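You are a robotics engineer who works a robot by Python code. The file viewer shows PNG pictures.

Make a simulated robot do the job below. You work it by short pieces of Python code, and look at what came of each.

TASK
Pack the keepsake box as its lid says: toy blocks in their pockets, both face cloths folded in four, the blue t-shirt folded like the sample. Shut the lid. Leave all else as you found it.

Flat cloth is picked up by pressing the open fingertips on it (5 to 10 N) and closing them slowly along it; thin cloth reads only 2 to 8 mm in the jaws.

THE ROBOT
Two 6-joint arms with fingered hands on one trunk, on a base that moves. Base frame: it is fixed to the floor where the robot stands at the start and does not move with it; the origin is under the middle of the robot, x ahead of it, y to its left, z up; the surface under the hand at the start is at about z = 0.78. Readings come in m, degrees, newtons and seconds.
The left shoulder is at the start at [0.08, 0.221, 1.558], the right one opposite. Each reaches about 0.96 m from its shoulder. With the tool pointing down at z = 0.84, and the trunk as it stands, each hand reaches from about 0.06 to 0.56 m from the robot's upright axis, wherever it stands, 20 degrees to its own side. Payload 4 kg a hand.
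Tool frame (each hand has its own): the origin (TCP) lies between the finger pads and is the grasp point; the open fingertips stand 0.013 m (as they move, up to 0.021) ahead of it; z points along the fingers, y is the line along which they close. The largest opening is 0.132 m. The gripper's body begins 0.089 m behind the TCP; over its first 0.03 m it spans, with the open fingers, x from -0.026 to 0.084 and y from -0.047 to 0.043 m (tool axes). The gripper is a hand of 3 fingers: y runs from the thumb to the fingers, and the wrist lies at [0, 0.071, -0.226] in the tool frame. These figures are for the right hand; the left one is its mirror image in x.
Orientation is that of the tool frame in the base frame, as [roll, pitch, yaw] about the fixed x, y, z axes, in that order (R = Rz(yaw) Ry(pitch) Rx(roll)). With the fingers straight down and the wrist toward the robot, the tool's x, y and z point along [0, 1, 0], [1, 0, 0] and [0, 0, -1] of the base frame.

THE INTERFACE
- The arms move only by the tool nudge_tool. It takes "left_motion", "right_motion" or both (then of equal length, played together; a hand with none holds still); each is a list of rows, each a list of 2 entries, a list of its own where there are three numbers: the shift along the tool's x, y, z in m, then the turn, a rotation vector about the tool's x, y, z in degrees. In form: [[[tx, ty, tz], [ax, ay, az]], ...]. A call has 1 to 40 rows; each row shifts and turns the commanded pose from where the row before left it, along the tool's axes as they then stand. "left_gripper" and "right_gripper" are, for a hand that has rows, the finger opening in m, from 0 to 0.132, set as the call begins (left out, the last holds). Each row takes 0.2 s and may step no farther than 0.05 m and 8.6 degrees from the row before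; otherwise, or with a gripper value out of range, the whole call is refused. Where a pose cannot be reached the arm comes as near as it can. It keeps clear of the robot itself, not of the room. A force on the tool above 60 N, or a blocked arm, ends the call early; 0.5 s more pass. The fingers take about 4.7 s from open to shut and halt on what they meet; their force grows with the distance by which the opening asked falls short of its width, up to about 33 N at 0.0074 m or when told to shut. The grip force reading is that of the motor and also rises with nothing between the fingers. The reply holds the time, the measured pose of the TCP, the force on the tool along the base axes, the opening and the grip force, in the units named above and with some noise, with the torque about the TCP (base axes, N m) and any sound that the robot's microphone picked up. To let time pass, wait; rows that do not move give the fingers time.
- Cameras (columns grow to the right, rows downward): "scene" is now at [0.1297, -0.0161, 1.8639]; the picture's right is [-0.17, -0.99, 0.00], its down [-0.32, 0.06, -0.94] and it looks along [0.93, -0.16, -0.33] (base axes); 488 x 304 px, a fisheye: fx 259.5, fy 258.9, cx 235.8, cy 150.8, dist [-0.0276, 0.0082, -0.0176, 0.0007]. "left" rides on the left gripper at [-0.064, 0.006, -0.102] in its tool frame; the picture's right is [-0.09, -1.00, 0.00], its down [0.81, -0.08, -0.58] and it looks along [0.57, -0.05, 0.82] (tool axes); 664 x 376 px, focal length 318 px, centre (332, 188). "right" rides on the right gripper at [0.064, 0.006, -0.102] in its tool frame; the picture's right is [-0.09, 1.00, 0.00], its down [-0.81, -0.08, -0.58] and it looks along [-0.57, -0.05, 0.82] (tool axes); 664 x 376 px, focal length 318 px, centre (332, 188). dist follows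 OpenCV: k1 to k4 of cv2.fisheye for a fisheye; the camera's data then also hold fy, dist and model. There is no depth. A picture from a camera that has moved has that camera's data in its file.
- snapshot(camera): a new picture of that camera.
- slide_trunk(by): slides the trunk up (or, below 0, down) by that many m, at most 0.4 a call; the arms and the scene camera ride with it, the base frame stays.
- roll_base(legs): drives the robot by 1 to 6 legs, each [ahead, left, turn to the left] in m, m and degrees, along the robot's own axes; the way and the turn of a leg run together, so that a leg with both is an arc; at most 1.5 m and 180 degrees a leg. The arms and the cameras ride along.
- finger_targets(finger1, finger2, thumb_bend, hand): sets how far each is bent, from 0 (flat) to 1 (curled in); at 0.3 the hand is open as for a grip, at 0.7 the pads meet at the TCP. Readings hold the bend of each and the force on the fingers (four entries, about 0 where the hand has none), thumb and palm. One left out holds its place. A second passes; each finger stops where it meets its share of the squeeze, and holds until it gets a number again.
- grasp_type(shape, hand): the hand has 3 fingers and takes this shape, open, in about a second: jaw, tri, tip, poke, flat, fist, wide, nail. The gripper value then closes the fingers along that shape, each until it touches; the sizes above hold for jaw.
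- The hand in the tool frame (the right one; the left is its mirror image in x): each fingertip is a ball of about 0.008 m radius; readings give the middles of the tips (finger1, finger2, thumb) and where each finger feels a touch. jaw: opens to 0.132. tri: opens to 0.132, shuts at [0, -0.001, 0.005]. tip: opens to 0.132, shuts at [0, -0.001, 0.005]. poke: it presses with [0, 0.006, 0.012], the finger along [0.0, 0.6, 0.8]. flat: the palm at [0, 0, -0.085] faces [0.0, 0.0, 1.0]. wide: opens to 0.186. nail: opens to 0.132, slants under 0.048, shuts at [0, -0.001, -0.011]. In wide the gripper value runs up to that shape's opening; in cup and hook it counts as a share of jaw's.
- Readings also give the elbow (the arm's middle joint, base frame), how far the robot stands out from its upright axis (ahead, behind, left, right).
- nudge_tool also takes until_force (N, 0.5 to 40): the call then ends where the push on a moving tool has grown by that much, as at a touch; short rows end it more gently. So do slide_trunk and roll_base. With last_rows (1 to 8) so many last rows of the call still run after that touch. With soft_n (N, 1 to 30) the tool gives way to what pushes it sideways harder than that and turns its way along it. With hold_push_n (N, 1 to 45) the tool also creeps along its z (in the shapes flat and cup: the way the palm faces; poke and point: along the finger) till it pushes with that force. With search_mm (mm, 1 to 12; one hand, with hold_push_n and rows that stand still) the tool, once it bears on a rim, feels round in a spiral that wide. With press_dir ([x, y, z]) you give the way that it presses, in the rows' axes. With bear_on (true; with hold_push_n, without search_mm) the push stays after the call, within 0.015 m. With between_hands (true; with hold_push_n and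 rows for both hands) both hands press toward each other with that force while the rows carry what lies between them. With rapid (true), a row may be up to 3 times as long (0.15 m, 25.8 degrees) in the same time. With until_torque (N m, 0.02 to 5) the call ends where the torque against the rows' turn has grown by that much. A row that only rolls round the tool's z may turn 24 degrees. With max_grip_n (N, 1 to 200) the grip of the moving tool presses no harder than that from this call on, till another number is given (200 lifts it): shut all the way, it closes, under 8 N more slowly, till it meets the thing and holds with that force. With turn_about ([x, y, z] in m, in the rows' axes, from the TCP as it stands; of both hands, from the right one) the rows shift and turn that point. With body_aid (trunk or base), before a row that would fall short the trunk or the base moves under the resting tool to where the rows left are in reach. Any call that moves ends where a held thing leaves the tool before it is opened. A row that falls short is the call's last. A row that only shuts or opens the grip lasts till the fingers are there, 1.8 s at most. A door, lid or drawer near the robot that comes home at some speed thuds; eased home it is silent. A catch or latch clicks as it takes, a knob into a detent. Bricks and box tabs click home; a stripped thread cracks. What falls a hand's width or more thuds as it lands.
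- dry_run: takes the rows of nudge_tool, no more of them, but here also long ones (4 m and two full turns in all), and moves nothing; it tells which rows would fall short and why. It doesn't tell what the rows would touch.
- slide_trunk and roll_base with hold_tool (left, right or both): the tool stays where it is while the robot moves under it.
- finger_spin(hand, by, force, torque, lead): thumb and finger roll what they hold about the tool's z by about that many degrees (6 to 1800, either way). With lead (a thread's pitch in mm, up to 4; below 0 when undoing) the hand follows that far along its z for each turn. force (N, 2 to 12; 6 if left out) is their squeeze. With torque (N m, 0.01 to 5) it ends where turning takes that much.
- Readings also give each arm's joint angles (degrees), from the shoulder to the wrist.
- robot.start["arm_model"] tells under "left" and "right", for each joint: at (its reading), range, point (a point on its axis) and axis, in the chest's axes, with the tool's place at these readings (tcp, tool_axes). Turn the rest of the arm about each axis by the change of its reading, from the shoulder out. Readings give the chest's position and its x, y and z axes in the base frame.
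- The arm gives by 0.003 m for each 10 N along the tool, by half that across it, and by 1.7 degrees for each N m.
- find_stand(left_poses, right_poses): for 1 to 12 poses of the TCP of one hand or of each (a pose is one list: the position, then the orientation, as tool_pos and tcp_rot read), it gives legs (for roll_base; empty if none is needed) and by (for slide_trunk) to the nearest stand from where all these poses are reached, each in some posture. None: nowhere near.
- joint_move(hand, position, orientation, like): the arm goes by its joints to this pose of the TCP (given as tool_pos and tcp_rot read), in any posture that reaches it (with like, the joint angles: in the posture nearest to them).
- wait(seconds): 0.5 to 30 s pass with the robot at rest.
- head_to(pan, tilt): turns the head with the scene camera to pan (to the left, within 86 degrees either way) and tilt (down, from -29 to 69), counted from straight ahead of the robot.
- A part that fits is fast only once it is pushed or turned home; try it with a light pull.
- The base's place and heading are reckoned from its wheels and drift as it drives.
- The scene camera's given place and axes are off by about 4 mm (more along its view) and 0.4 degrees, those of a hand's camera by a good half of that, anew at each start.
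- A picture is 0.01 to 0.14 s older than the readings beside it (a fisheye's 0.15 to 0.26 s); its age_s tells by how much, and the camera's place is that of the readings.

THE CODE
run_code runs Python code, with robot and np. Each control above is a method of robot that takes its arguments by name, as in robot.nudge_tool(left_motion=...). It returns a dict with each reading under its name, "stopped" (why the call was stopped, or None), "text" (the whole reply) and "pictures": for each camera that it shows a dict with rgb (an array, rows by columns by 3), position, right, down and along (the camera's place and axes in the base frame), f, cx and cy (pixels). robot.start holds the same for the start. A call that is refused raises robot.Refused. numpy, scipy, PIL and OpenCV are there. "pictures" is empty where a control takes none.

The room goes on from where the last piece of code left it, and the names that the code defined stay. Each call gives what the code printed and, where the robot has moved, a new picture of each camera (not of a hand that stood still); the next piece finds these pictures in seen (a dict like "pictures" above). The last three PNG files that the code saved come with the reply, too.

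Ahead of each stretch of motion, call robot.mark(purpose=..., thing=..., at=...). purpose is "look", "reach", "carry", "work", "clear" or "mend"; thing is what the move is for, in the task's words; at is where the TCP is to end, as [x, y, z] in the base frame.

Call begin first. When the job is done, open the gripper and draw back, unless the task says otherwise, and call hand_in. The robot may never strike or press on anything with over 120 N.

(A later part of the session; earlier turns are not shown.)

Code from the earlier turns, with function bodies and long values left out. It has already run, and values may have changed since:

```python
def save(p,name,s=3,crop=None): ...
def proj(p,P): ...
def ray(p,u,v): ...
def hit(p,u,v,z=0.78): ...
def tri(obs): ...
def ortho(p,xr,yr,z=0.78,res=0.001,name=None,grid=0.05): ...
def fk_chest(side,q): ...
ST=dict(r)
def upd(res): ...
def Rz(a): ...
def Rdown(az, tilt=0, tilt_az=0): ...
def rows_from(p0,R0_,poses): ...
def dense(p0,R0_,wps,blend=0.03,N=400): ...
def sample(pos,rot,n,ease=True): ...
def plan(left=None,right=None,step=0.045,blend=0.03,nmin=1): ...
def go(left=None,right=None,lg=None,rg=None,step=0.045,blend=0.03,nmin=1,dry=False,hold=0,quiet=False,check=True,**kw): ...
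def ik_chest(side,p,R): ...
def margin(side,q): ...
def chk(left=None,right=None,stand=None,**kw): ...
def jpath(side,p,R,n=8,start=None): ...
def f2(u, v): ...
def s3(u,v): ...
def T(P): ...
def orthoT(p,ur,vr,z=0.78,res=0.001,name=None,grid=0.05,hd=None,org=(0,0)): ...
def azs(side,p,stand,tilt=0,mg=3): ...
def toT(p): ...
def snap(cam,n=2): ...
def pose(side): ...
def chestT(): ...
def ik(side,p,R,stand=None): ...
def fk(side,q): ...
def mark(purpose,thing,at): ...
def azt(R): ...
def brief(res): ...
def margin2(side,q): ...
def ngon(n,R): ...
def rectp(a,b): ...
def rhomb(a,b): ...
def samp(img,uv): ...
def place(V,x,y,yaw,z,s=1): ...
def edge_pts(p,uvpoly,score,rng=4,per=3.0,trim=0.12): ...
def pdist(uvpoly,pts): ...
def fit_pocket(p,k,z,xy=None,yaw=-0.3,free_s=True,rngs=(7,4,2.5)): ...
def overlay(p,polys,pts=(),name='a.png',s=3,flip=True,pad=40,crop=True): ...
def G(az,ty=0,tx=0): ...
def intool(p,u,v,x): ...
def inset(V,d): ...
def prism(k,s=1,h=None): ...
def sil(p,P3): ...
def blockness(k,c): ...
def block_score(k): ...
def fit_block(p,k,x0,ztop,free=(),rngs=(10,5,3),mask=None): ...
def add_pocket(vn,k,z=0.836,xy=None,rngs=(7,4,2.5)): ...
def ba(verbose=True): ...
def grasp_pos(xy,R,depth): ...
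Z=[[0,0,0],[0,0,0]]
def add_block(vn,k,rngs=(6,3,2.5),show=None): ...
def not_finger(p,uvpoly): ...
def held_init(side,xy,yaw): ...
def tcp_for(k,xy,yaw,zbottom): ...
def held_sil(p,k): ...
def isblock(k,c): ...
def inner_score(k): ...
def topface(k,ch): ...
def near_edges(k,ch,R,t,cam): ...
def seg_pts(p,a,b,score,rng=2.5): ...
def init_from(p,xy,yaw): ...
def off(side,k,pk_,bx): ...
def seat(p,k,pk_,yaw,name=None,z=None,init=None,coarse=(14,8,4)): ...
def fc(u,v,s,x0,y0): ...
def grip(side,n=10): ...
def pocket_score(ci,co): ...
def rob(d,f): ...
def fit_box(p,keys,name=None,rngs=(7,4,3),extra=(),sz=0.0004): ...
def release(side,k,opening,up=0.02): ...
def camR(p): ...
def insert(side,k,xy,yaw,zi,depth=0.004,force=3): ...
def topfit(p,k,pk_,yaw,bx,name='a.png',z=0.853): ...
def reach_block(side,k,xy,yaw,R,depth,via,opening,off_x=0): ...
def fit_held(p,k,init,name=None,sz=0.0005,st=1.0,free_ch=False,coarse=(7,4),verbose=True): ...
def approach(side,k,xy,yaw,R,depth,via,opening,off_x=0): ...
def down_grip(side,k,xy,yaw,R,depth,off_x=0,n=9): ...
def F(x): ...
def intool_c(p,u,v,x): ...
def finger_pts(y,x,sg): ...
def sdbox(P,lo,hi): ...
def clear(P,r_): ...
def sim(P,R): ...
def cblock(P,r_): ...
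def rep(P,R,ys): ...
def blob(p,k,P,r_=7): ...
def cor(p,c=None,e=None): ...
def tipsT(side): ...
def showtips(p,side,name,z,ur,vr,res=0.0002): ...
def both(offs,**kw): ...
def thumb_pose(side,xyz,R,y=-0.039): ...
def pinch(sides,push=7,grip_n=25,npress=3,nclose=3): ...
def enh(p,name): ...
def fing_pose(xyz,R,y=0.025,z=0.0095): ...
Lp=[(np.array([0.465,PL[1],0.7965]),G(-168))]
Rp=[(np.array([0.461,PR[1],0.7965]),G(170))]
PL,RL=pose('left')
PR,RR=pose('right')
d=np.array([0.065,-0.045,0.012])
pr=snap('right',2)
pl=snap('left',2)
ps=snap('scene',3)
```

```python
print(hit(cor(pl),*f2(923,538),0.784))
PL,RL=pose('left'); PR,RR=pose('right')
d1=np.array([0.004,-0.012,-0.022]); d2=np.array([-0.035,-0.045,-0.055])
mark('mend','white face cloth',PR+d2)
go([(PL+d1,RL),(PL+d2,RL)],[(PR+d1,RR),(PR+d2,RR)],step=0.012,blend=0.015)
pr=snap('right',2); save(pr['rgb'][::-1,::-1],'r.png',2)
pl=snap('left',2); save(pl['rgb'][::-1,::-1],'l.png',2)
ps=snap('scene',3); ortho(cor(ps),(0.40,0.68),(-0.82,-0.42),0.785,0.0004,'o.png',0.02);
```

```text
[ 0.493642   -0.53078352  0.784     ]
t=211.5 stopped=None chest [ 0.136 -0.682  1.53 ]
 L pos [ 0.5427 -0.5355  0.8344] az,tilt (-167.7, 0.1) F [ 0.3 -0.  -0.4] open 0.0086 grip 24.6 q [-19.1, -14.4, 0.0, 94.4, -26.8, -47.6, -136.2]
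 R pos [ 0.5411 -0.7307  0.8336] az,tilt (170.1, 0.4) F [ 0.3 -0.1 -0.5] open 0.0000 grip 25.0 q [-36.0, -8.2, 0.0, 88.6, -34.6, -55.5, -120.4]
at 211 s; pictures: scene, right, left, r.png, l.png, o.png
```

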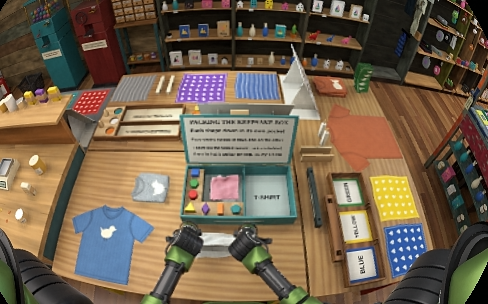

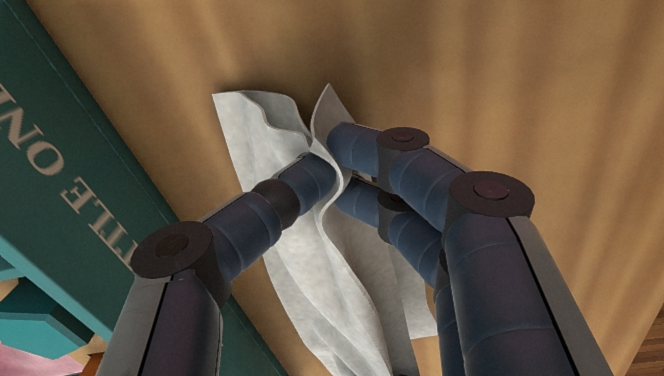

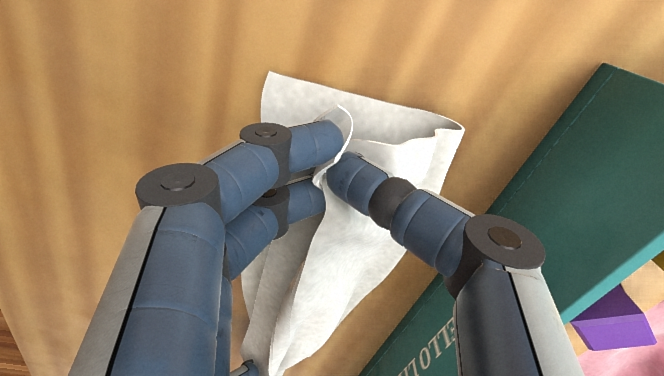

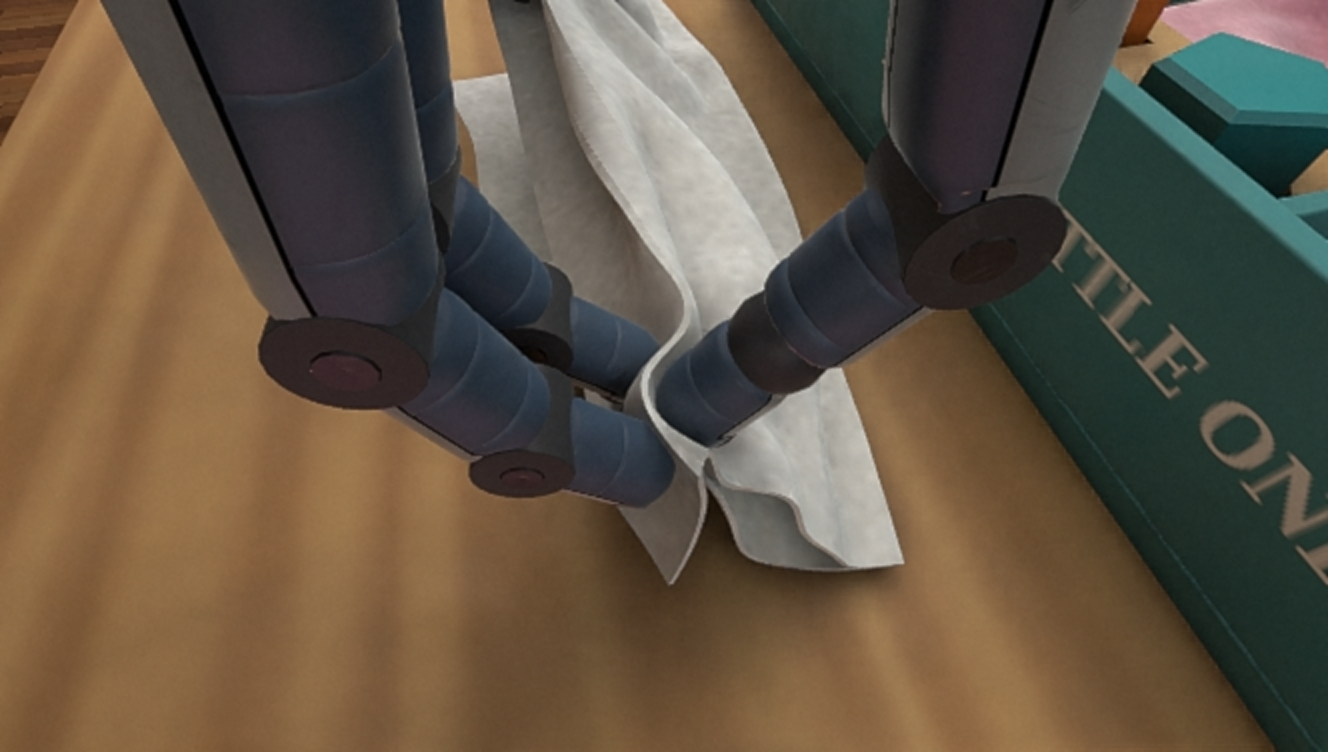

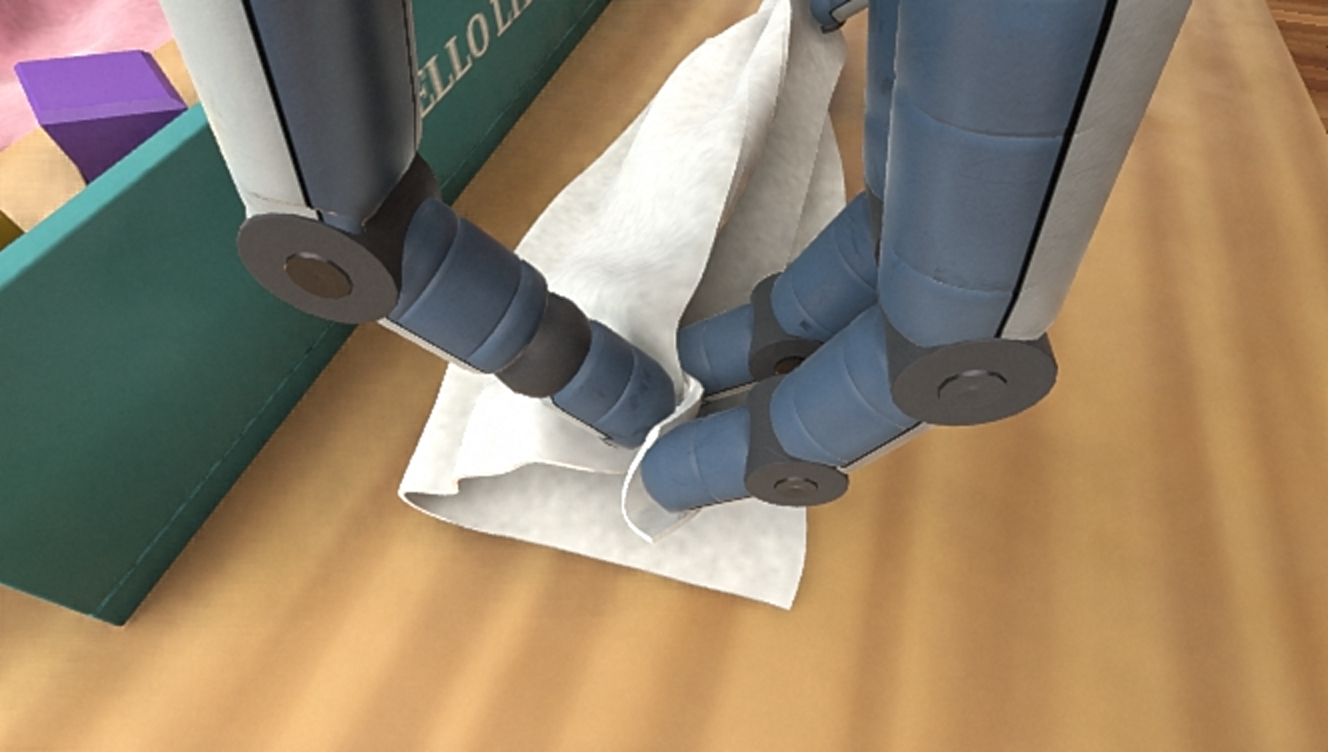

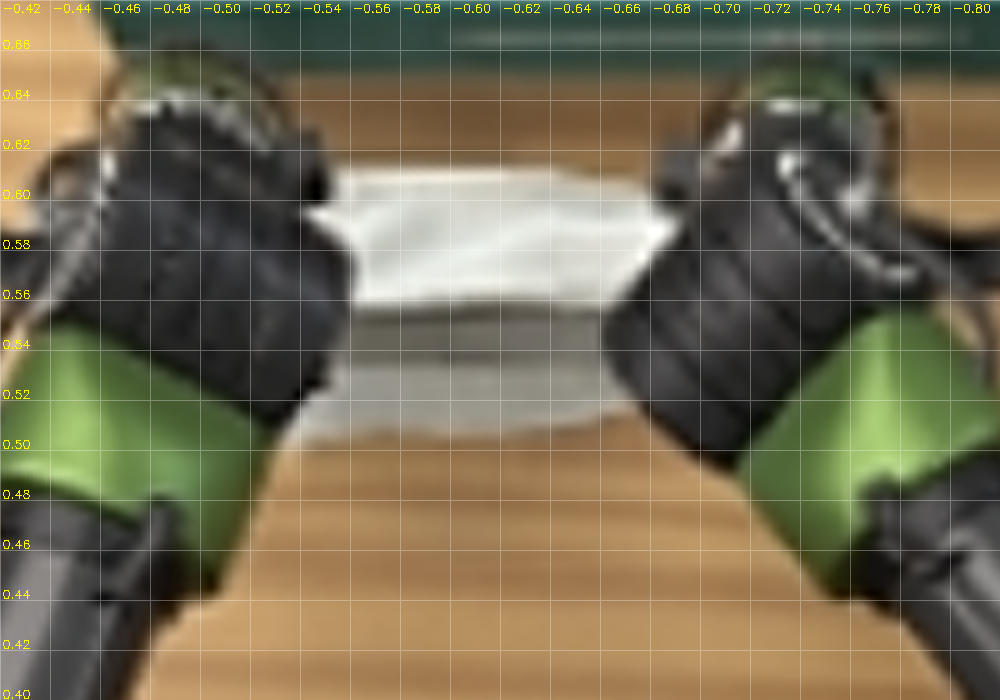

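```python
for n,(u,v,z) in dict(lowL=(790,608,0.784),foldL=(400,493,0.795),edge=(806,510,0.784),edge2=(845,190,0.79)).items(): print(n,hit(cor(pl),*f2(u,v),z).round(4))
for n,(u,v,z) in dict(foldR=(903,563,0.787),low=(745,560,0.79),lowL=(455,80,0.784)).items(): print(n,hit(cor(pr),*f2(u,v),z).round(4))
ortho(cor(pl),(0.46,0.65),(-0.77,-0.47),0.785,0.0003,'o.png',0.02);
ortho(cor(pr),(0.46,0.65),(-0.80,-0.50),0.785,0.0003,'o2.png',0.02);
```

```text
lowL [ 0.5033 -0.5212  0.784 ]
foldL [ 0.5996 -0.5155  0.795 ]
edge [ 0.5042 -0.5466  0.784 ]
edge2 [ 0.5135 -0.6687  0.79  ]
foldR [ 0.5917 -0.7608  0.787 ]
low [ 0.5555 -0.7516  0.79  ]
lowL [ 0.506  -0.5229  0.784 ]
at 211 s; pictures: o.png, o2.png
```

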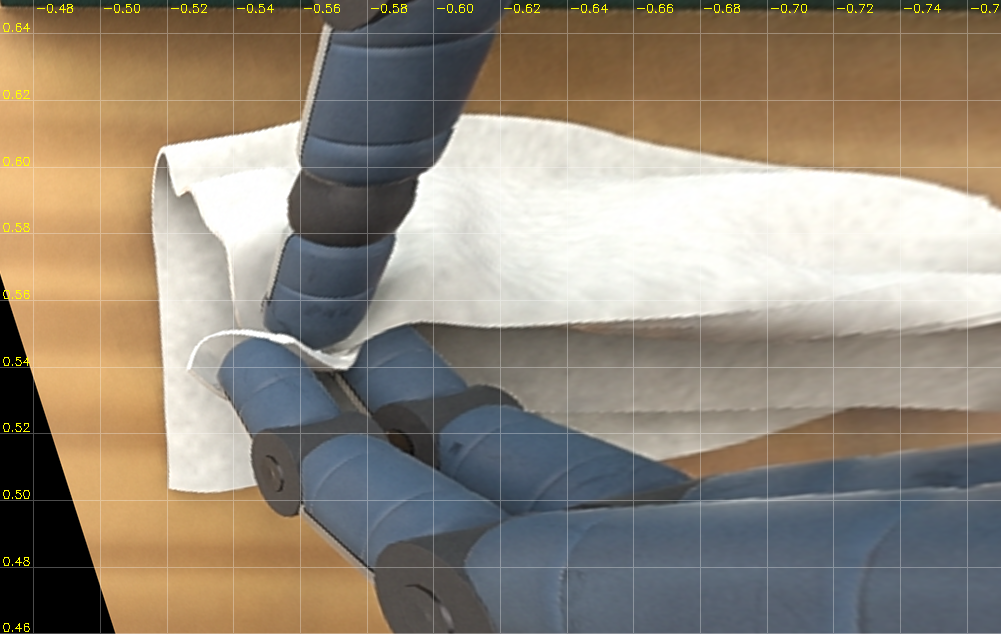

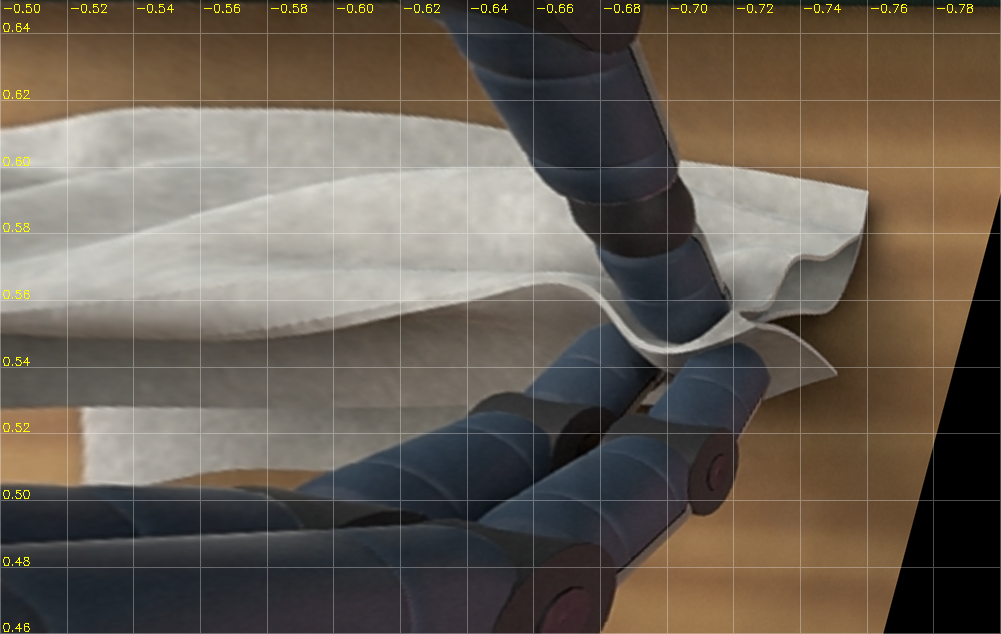

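```python
PL,RL=pose('left'); PR,RR=pose('right')
Rp=[(np.array([0.518,-0.733,0.826]),RR),(np.array([0.532,-0.733,0.803]),RR)]
Lp=[(np.array([0.565,-0.548,0.865]),RL),(np.array([0.612,-0.571,0.872]),RL)]
m,PS=plan(Lp,Rp,0.012,0.01)
print([round(float(np.linalg.norm(a[0]-b[0])),3) for a,b in zip(PS['left'],PS['right'])])
mark('mend','white face cloth',Lp[-1][0])
go(Lp,Rp,step=0.012,blend=0.01)
pr=snap('right',2); save(pr['rgb'][::-1,::-1],'r.png',2)
pl=snap('left',2); save(pl['rgb'][::-1,::-1],'l.png',2)
ps=snap('scene',3); ortho(cor(ps),(0.40,0.68),(-0.82,-0.42),0.785,0.0004,'o.png',0.02);
```

```text
[0.194, 0.192, 0.193, 0.193, 0.193, 0.192, 0.192, 0.193, 0.193]
t=213.7 stopped=None chest [ 0.137 -0.683  1.53 ]
 L pos [ 0.611  -0.5715  0.8712] az,tilt (-167.7, 0.2) F [-0.3 -1.  -1. ] open 0.0086 grip 25.5 q [-21.0, -4.2, 0.0, 91.2, -25.4, -54.7, -138.1]
 R pos [ 0.5313 -0.733   0.8039] az,tilt (170.1, 0.3) F [0.9 0.7 2.5] open 0.0000 grip 24.6 q [-36.8, -8.1, 0.0, 83.4, -37.1, -51.6, -115.8]
at 214 s; pictures: scene, right, left, r.png, l.png, o.png
```

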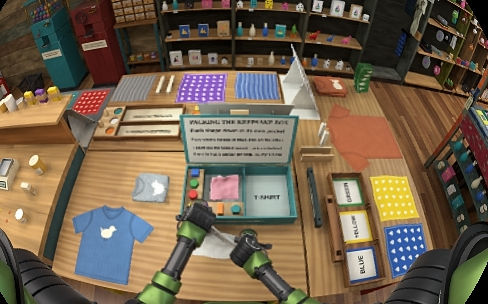

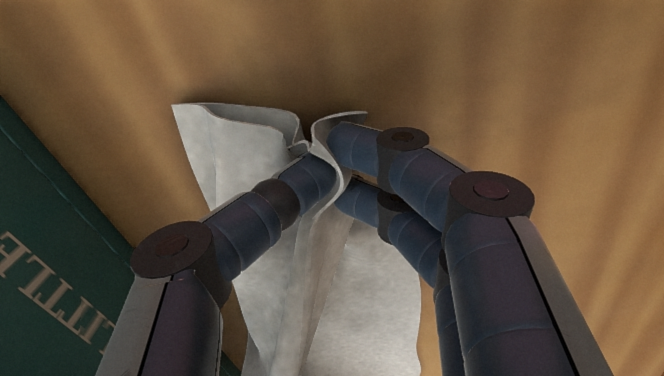

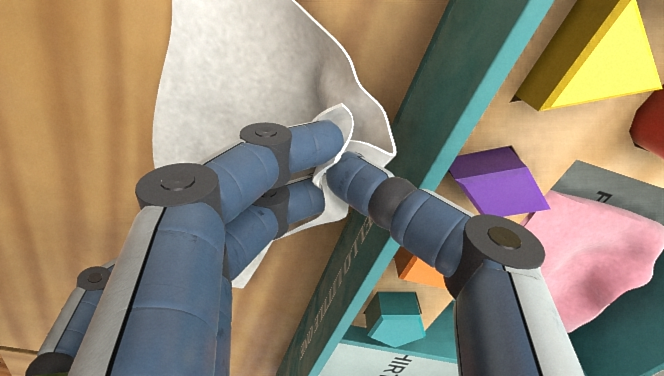

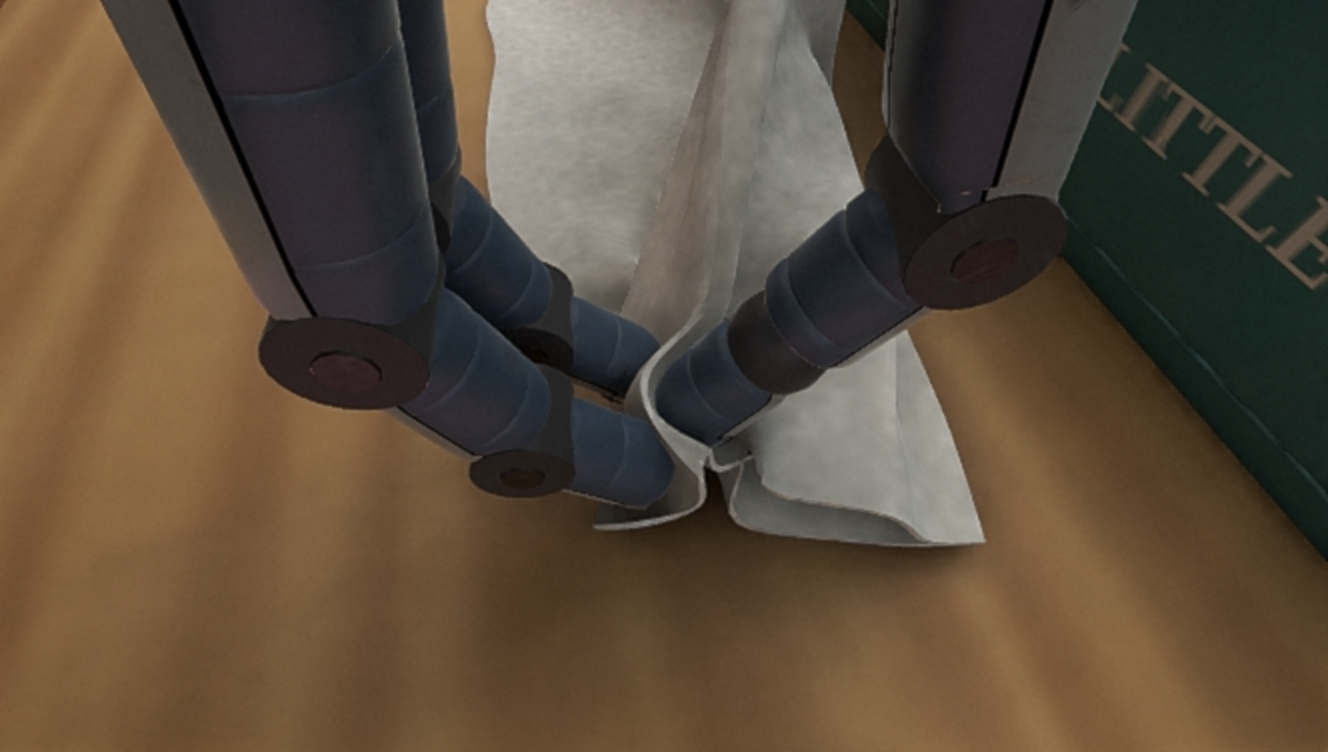

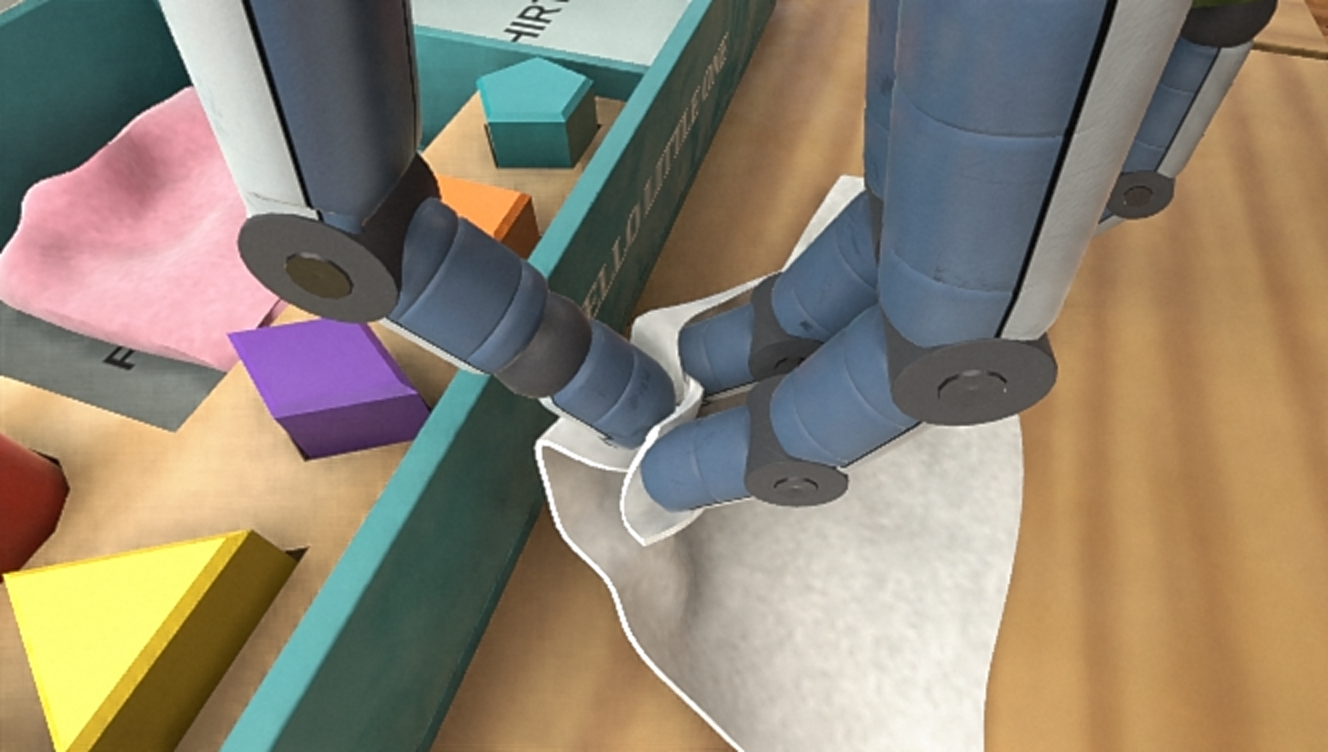

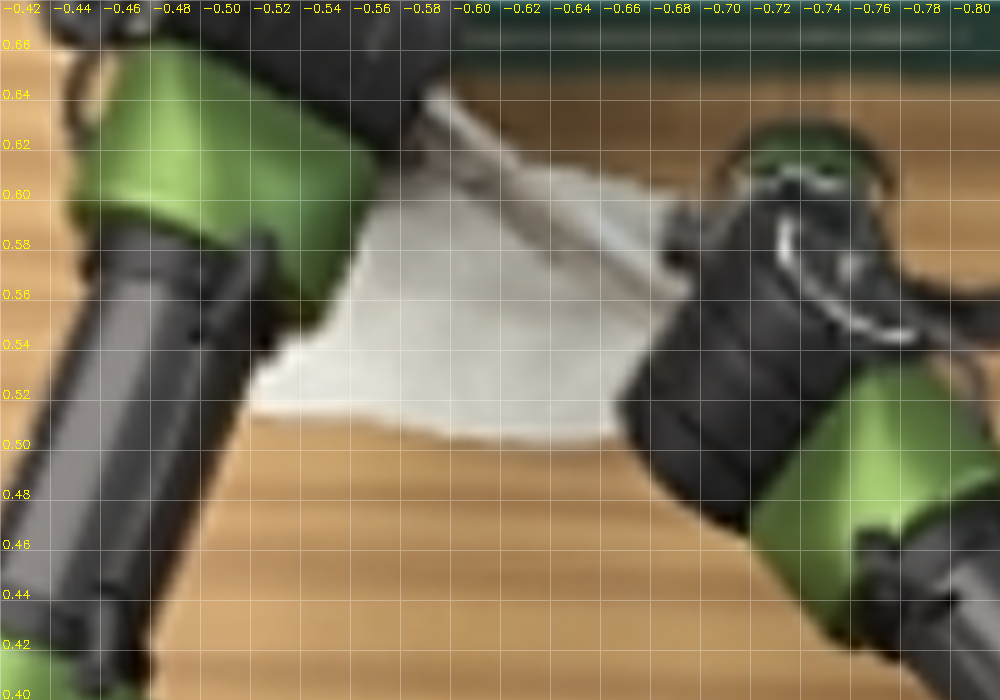

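```python
PL,RL=pose('left')
Lp=[(np.array([0.611,-0.561,0.848]),RL),(np.array([0.588,-0.548,0.828]),RL),(np.array([0.555,-0.541,0.820]),RL)]
mark('mend','white face cloth',Lp[-1][0])
go(Lp,step=0.011,blend=0.012)
pr=snap('right',2); save(pr['rgb'][::-1,::-1],'r.png',2)
pl=snap('left',2); save(pl['rgb'][::-1,::-1],'l.png',2)
ortho(cor(pl),(0.46,0.65),(-0.77,-0.47),0.785,0.0003,'o.png',0.02);
```

```text
t=216.2 stopped=None chest [ 0.136 -0.682  1.53 ]
 L pos [ 0.5559 -0.5406  0.8206] az,tilt (-167.7, 0.1) F [ 0.8  0.2 -0.4] open 0.0086 grip 24.7 q [-19.2, -11.7, 0.0, 89.6, -27.6, -45.8, -134.9]
 R pos [ 0.5313 -0.7331  0.8036] az,tilt (170.1, 0.4) F [ 0.5 -0.2  1.9] open 0.0000 grip 24.6 q [-36.7, -8.1, 0.0, 83.2, -37.1, -51.6, -115.8]
at 216 s; pictures: scene, left, r.png, l.png, o.png
```

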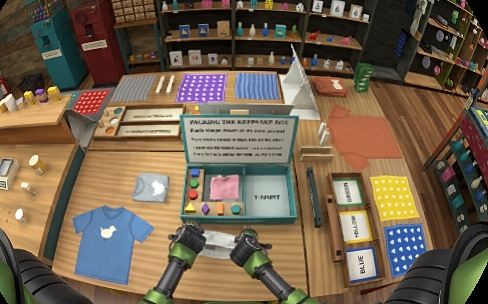

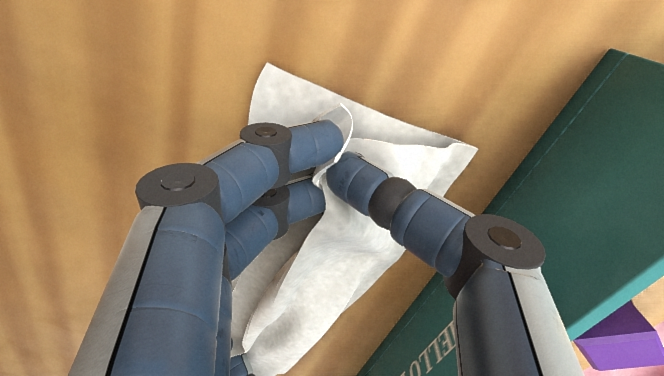

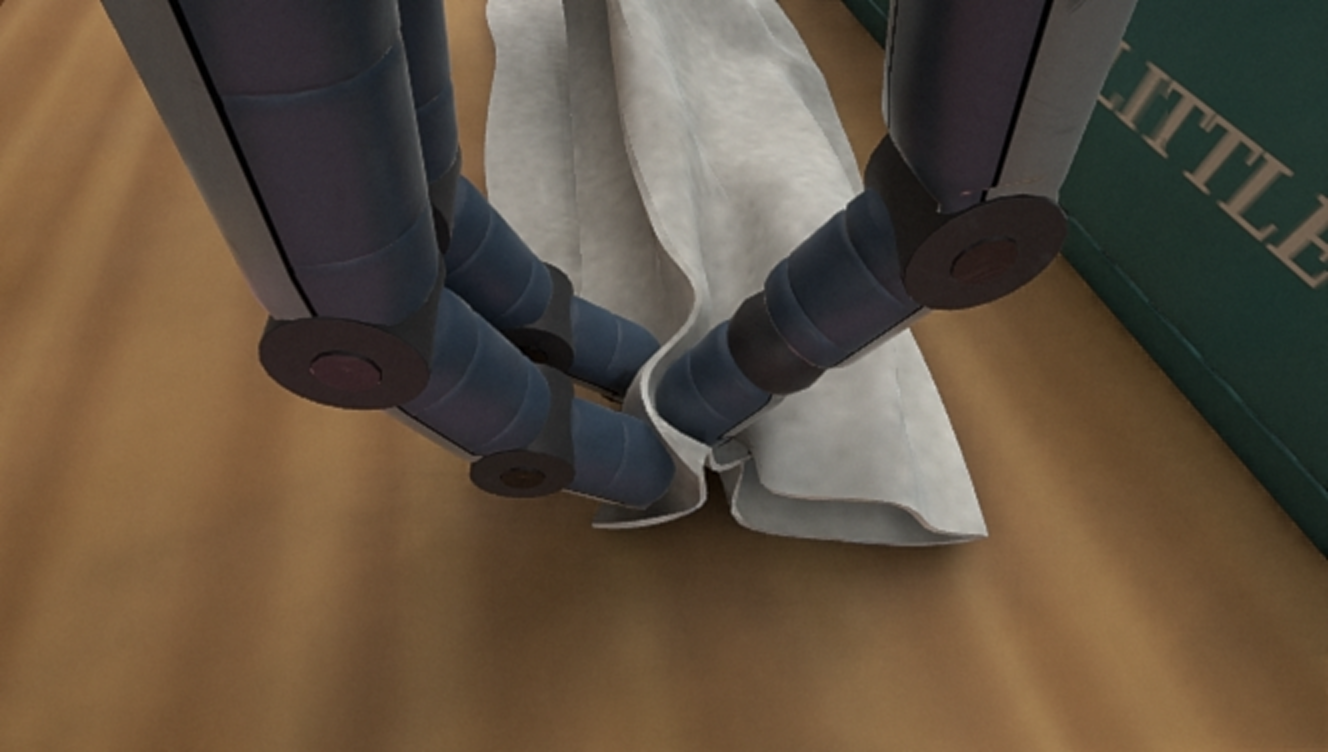

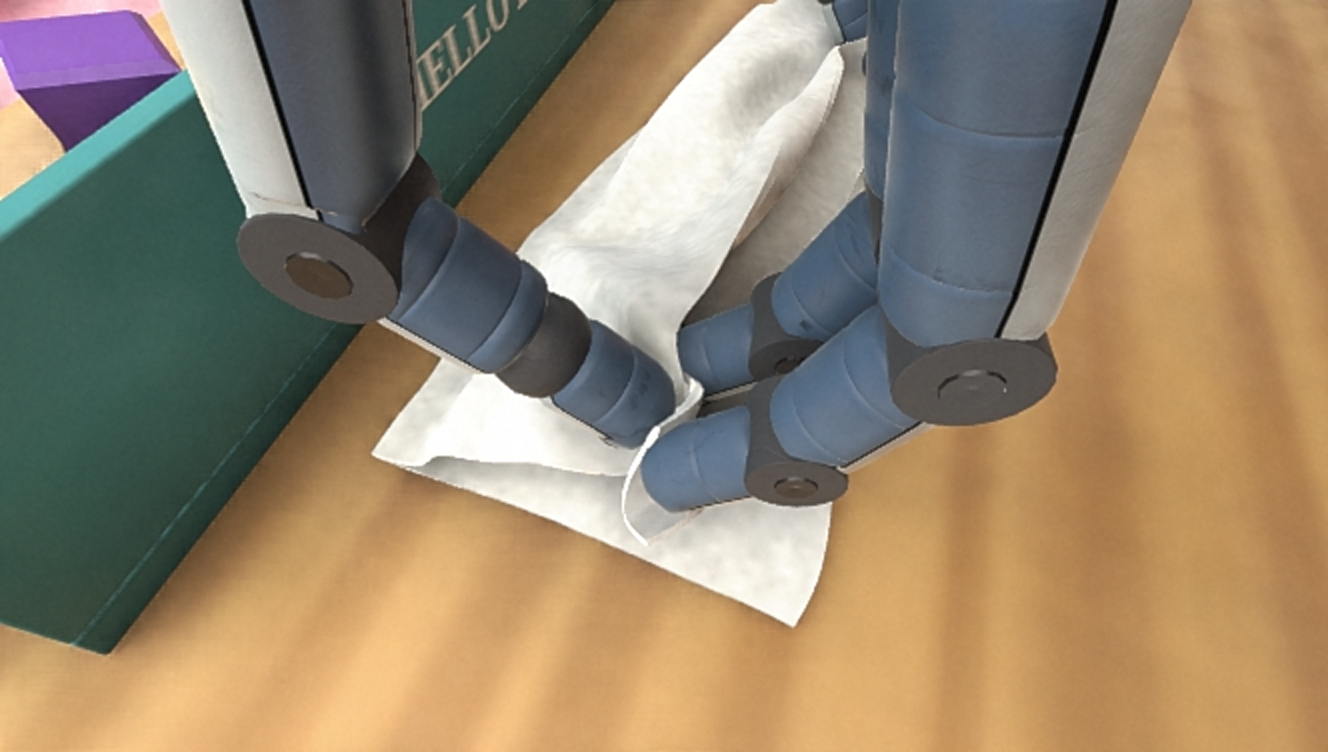

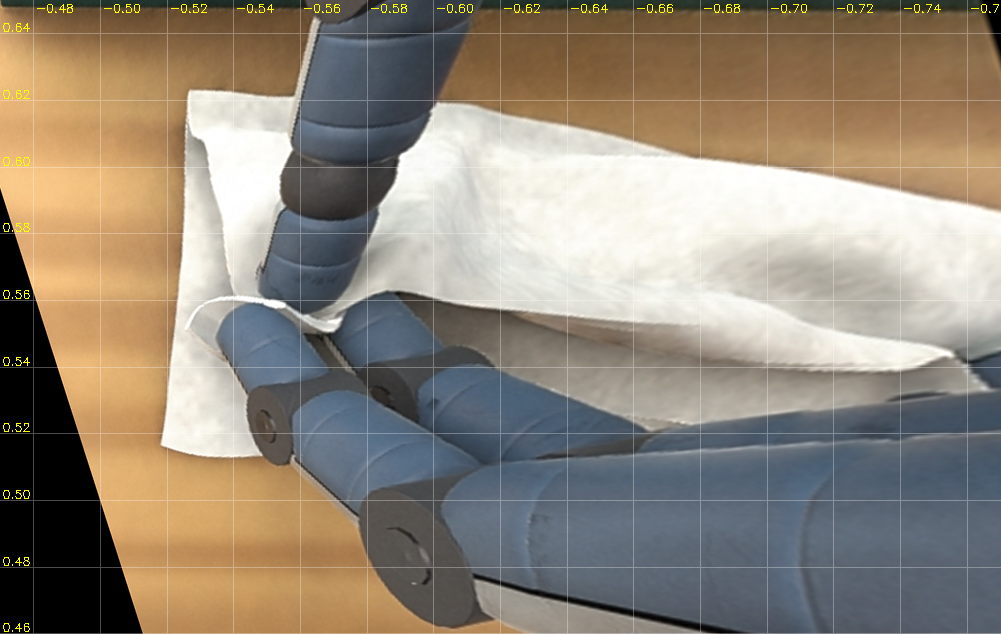

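```python
PL,RL=pose('left'); PR,RR=pose('right')
mark('mend','white face cloth',[0.56,-0.541,0.802])
go([(np.array([0.561,-0.541,0.803]),RL)],step=0.006)
upd(robot.nudge_tool(left_motion=[Z]*5,right_motion=[Z]*5,left_gripper=0.04,right_gripper=0.04))
PL,RL=pose('left'); PR,RR=pose('right')
mark('clear','white face cloth',PL+[0,0.01,0.05])
go([(PL+[0,0,0.03],RL),(PL+[0,0.02,0.06],RL)],[(PR+[0,0,0.03],RR),(PR+[0,-0.02,0.06],RR)],step=0.02,blend=0.015)
pr=snap('right',2); save(pr['rgb'][::-1,::-1],'r.png',2)
pl=snap('left',2); save(pl['rgb'][::-1,::-1],'l.png',2)
ps=snap('scene',3); ortho(cor(ps),(0.40,0.68),(-0.82,-0.42),0.785,0.0004,'o.png',0.02);
```

```text
t=217.7 stopped=None chest [ 0.137 -0.682  1.53 ]
 L pos [ 0.5609 -0.5408  0.8023] az,tilt (-167.7, 0.2) F [-0.2 -0.7  0.2] open 0.0086 grip 25.3 q [-18.9, -10.0, 0.0, 84.9, -28.9, -43.0, -133.2]
 R pos [ 0.5312 -0.7329  0.8036] az,tilt (170.1, 0.4) F [ 0.5 -0.3  2. ] open 0.0000 grip 25.6 q [-36.8, -8.1, 0.0, 83.2, -37.1, -51.6, -115.8]
t=221.0 stopped=None chest [ 0.137 -0.683  1.53 ]
 L pos [ 0.5607 -0.5211  0.8627] az,tilt (-167.7, 0.2) F [ 0.3 -0.6 -0.6] open 0.0397 grip 0.1 q [-15.1, -13.5, 0.0, 98.5, -22.2, -50.5, -143.8]
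 R pos [ 0.5311 -0.7529  0.8626] az,tilt (170.1, 0.4) F [ 0.1 -0.9  0. ] open 0.0416 grip 0.1 q [-33.7, -12.4, 0.0, 97.4, -32.0, -58.1, -125.7]
at 221 s; pictures: scene, right, left, r.png, l.png, o.png
```

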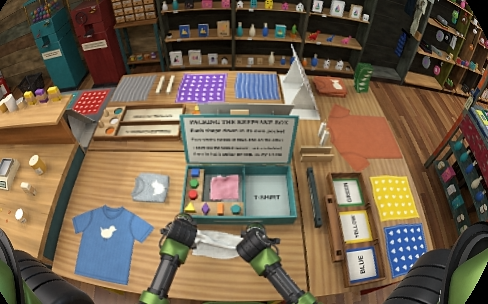

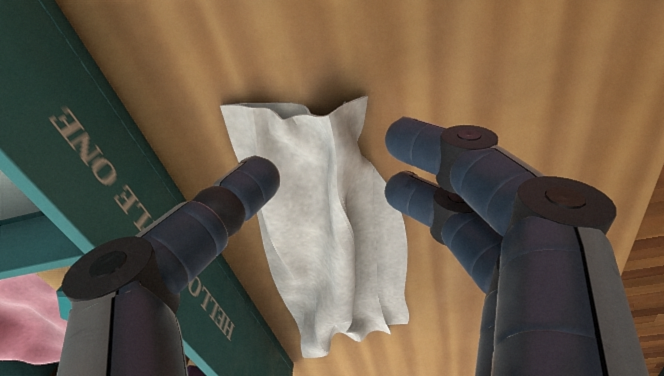

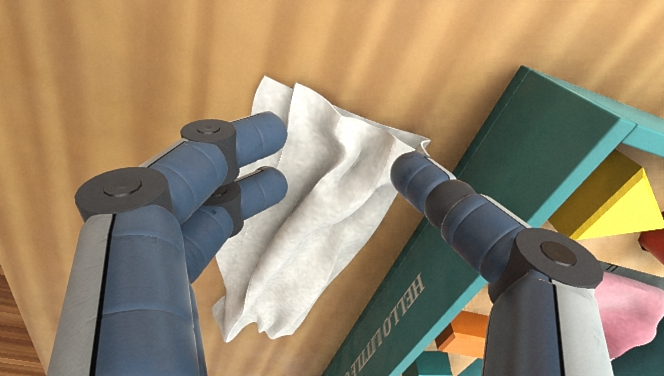

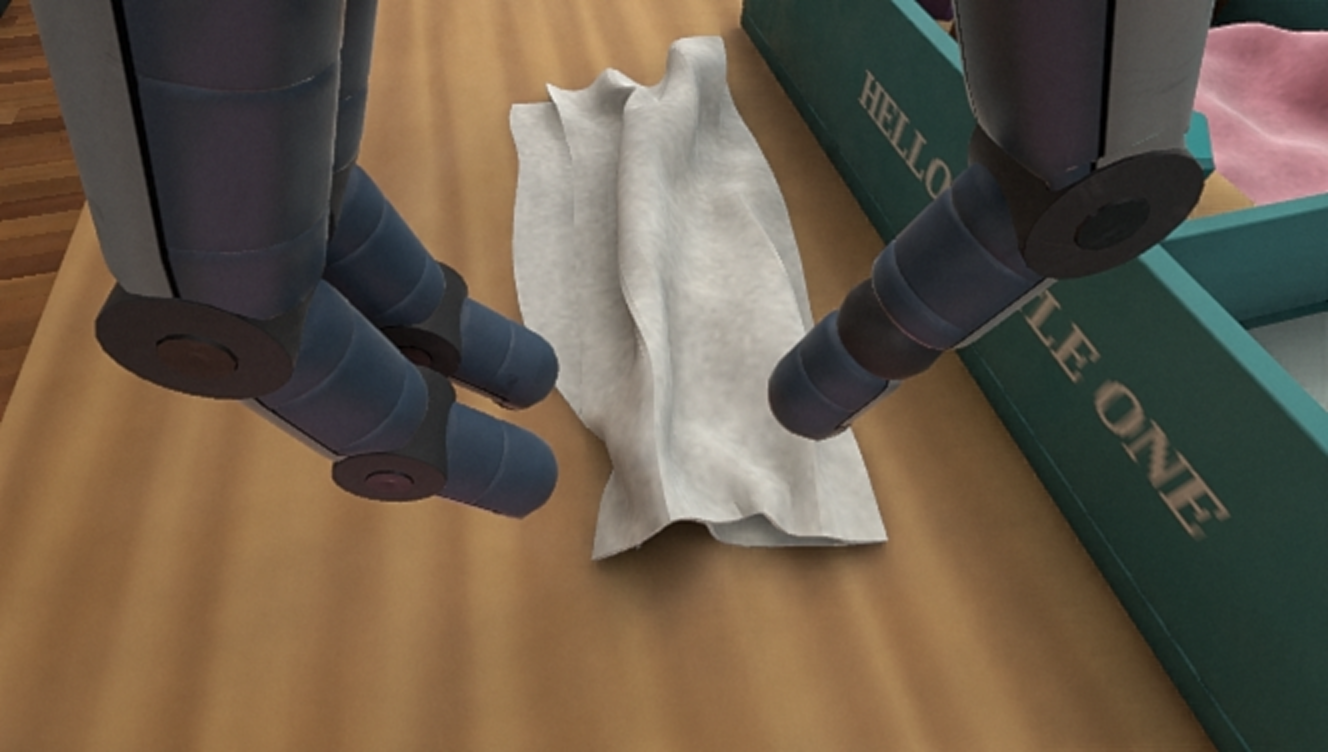

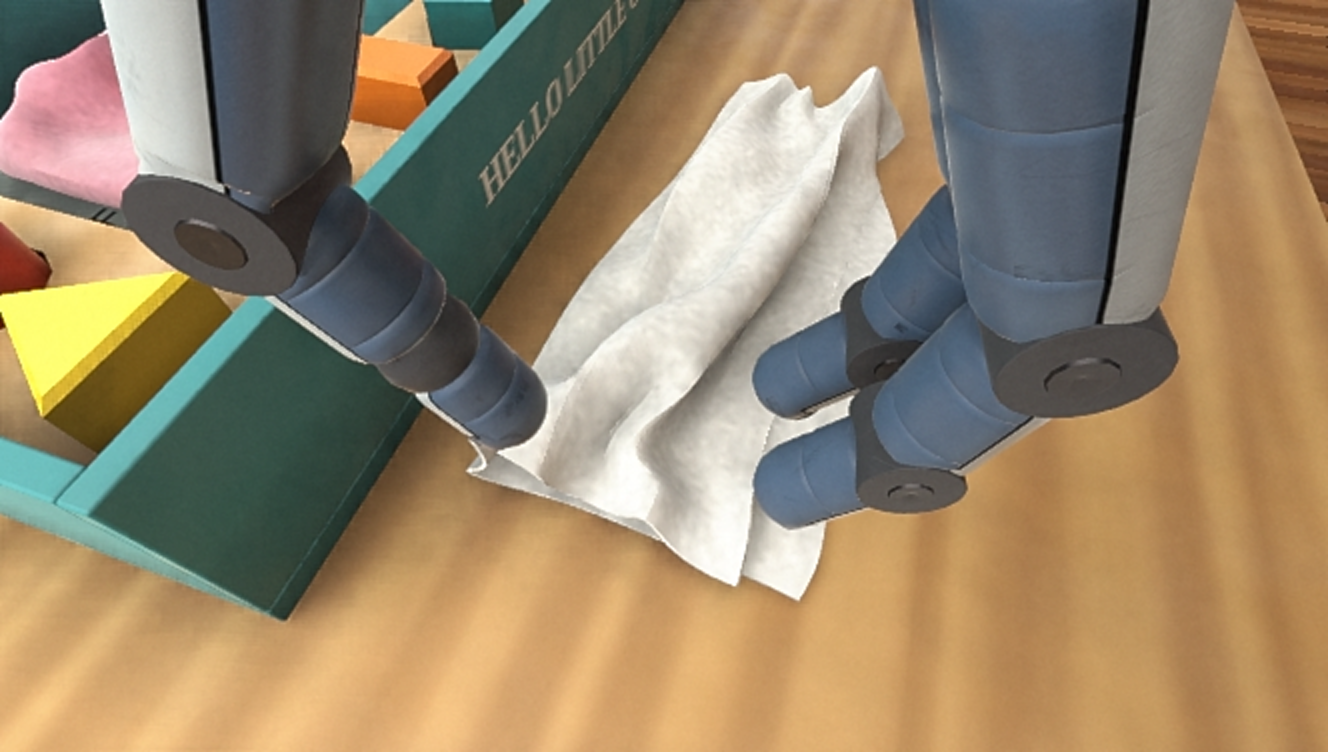

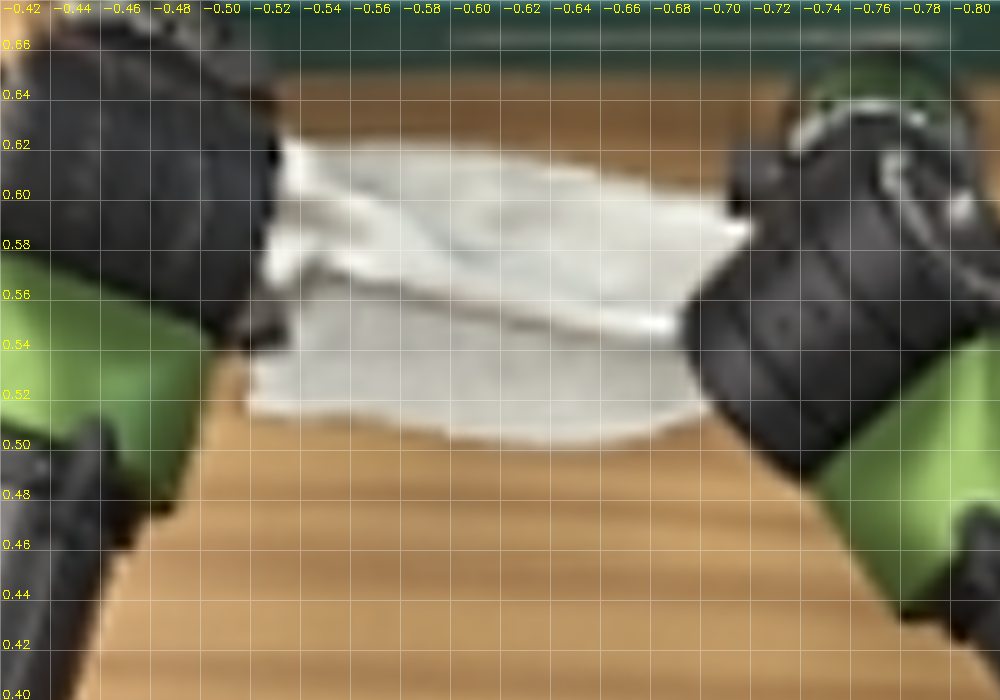

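```python
cr,cl=cor(pr),cor(pl)
for n,a,b in [('Rcorner',(594,558),(903,135)),('Rridge',(690,520),(875,68)),('Rstep',(765,513),(808,88)),('Rfold',(887,541),(748,82)),('Ltop',(548,85),(737,586)),('Llow',(512,104),(799,600)),('Lridge',(610,68),(650,520)),('Lfoldtop',(722,38),(470,437)),('notch',(612,470),(877,165))]:
    p,e=tri([(cr,*f2(*a)),(cl,*f2(*b))]); print(n,p.round(4),round(e[0],4))
ortho(cr,(0.47,0.65),(-0.80,-0.49),0.79,0.0003,'o.png',0.02);
ortho(cl,(0.47,0.65),(-0.80,-0.49),0.79,0.0003,'o2.png',0.02);
```

```text
Rcorner [ 0.5106 -0.7515  0.7828] 0.0012
Rridge [ 0.534  -0.7577  0.8097] 0.0035
Rstep [ 0.5595 -0.7559  0.7956] 0.0009
Rfold [ 0.592  -0.7695  0.786 ] 0.0019
Ltop [ 0.5353 -0.5159  0.7879] 0.0015
Llow [ 0.517  -0.519   0.7827] 0.0008
Lridge [ 0.5643 -0.5238  0.7963] 0.0025
Lfoldtop [ 0.6195 -0.5284  0.8056] 0.0016
notch [ 0.5206 -0.7252  0.7822] 0.0022
at 221 s; pictures: o.png, o2.png
```

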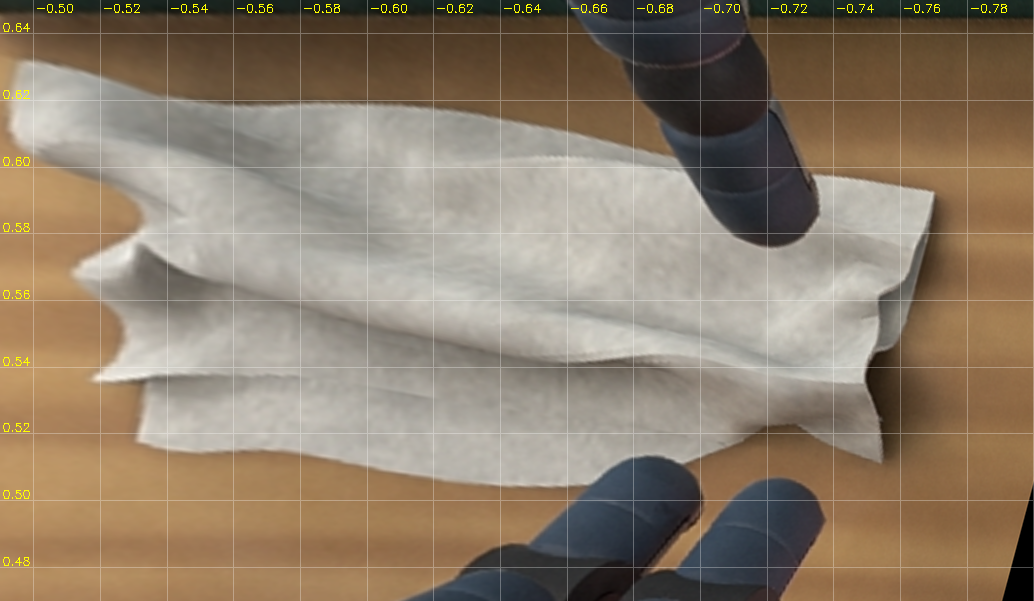

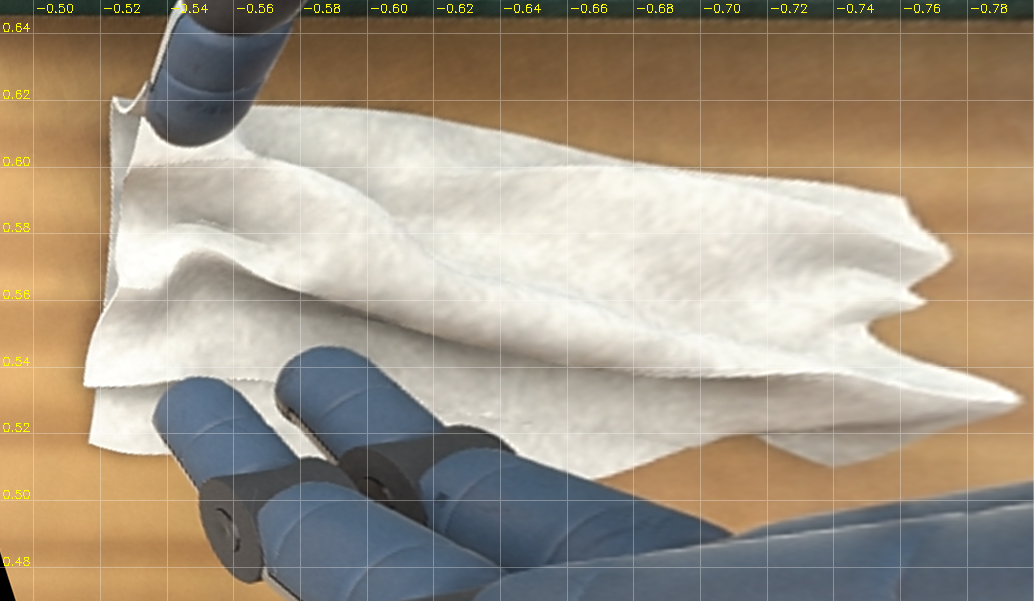

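```python
RL=G(-178); RR=G(173)
Lp=[(np.array([0.566,-0.546,0.83]),RL),(np.array([0.566,-0.546,0.80]),RL)]
Rp=[(np.array([0.5485,-0.738,0.83]),RR),(np.array([0.5485,-0.738,0.80]),RR)]
mark('mend','white face cloth',Rp[-1][0])
go(Lp,Rp,lg=0.029,rg=0.042,step=0.015,blend=0.012)
print(tipsT('left').round(4),tipsT('right').round(4))
pr=snap('right',2); save(pr['rgb'][::-1,::-1],'r.png',2)
pl=snap('left',2); save(pl['rgb'][::-1,::-1],'l.png',2)
```

```text
t=222.7 stopped=None chest [ 0.137 -0.683  1.53 ]
 L pos [ 0.5658 -0.5463  0.8001] az,tilt (-178.0, 0.3) F [-0.3 -0.1  0. ] open 0.0287 grip 0.0 q [-17.6, -9.7, 0.0, 84.2, -20.4, -38.1, -148.6]
 R pos [ 0.5481 -0.7379  0.8005] az,tilt (173.1, 0.2) F [ 0.2 -0.4  0.3] open 0.0433 grip 0.1 q [-33.4, -6.7, 0.0, 81.4, -34.2, -47.7, -122.3]
[[ 0.5437 -0.535   0.7946]
 [ 0.5441 -0.5582  0.7957]
 [ 0.5886 -0.5447  0.7963]] [[ 0.5177 -0.7472  0.7951]
 [ 0.5205 -0.7224  0.7957]
 [ 0.578  -0.7413  0.796 ]]
at 223 s; pictures: scene, right, left, r.png, l.png
```

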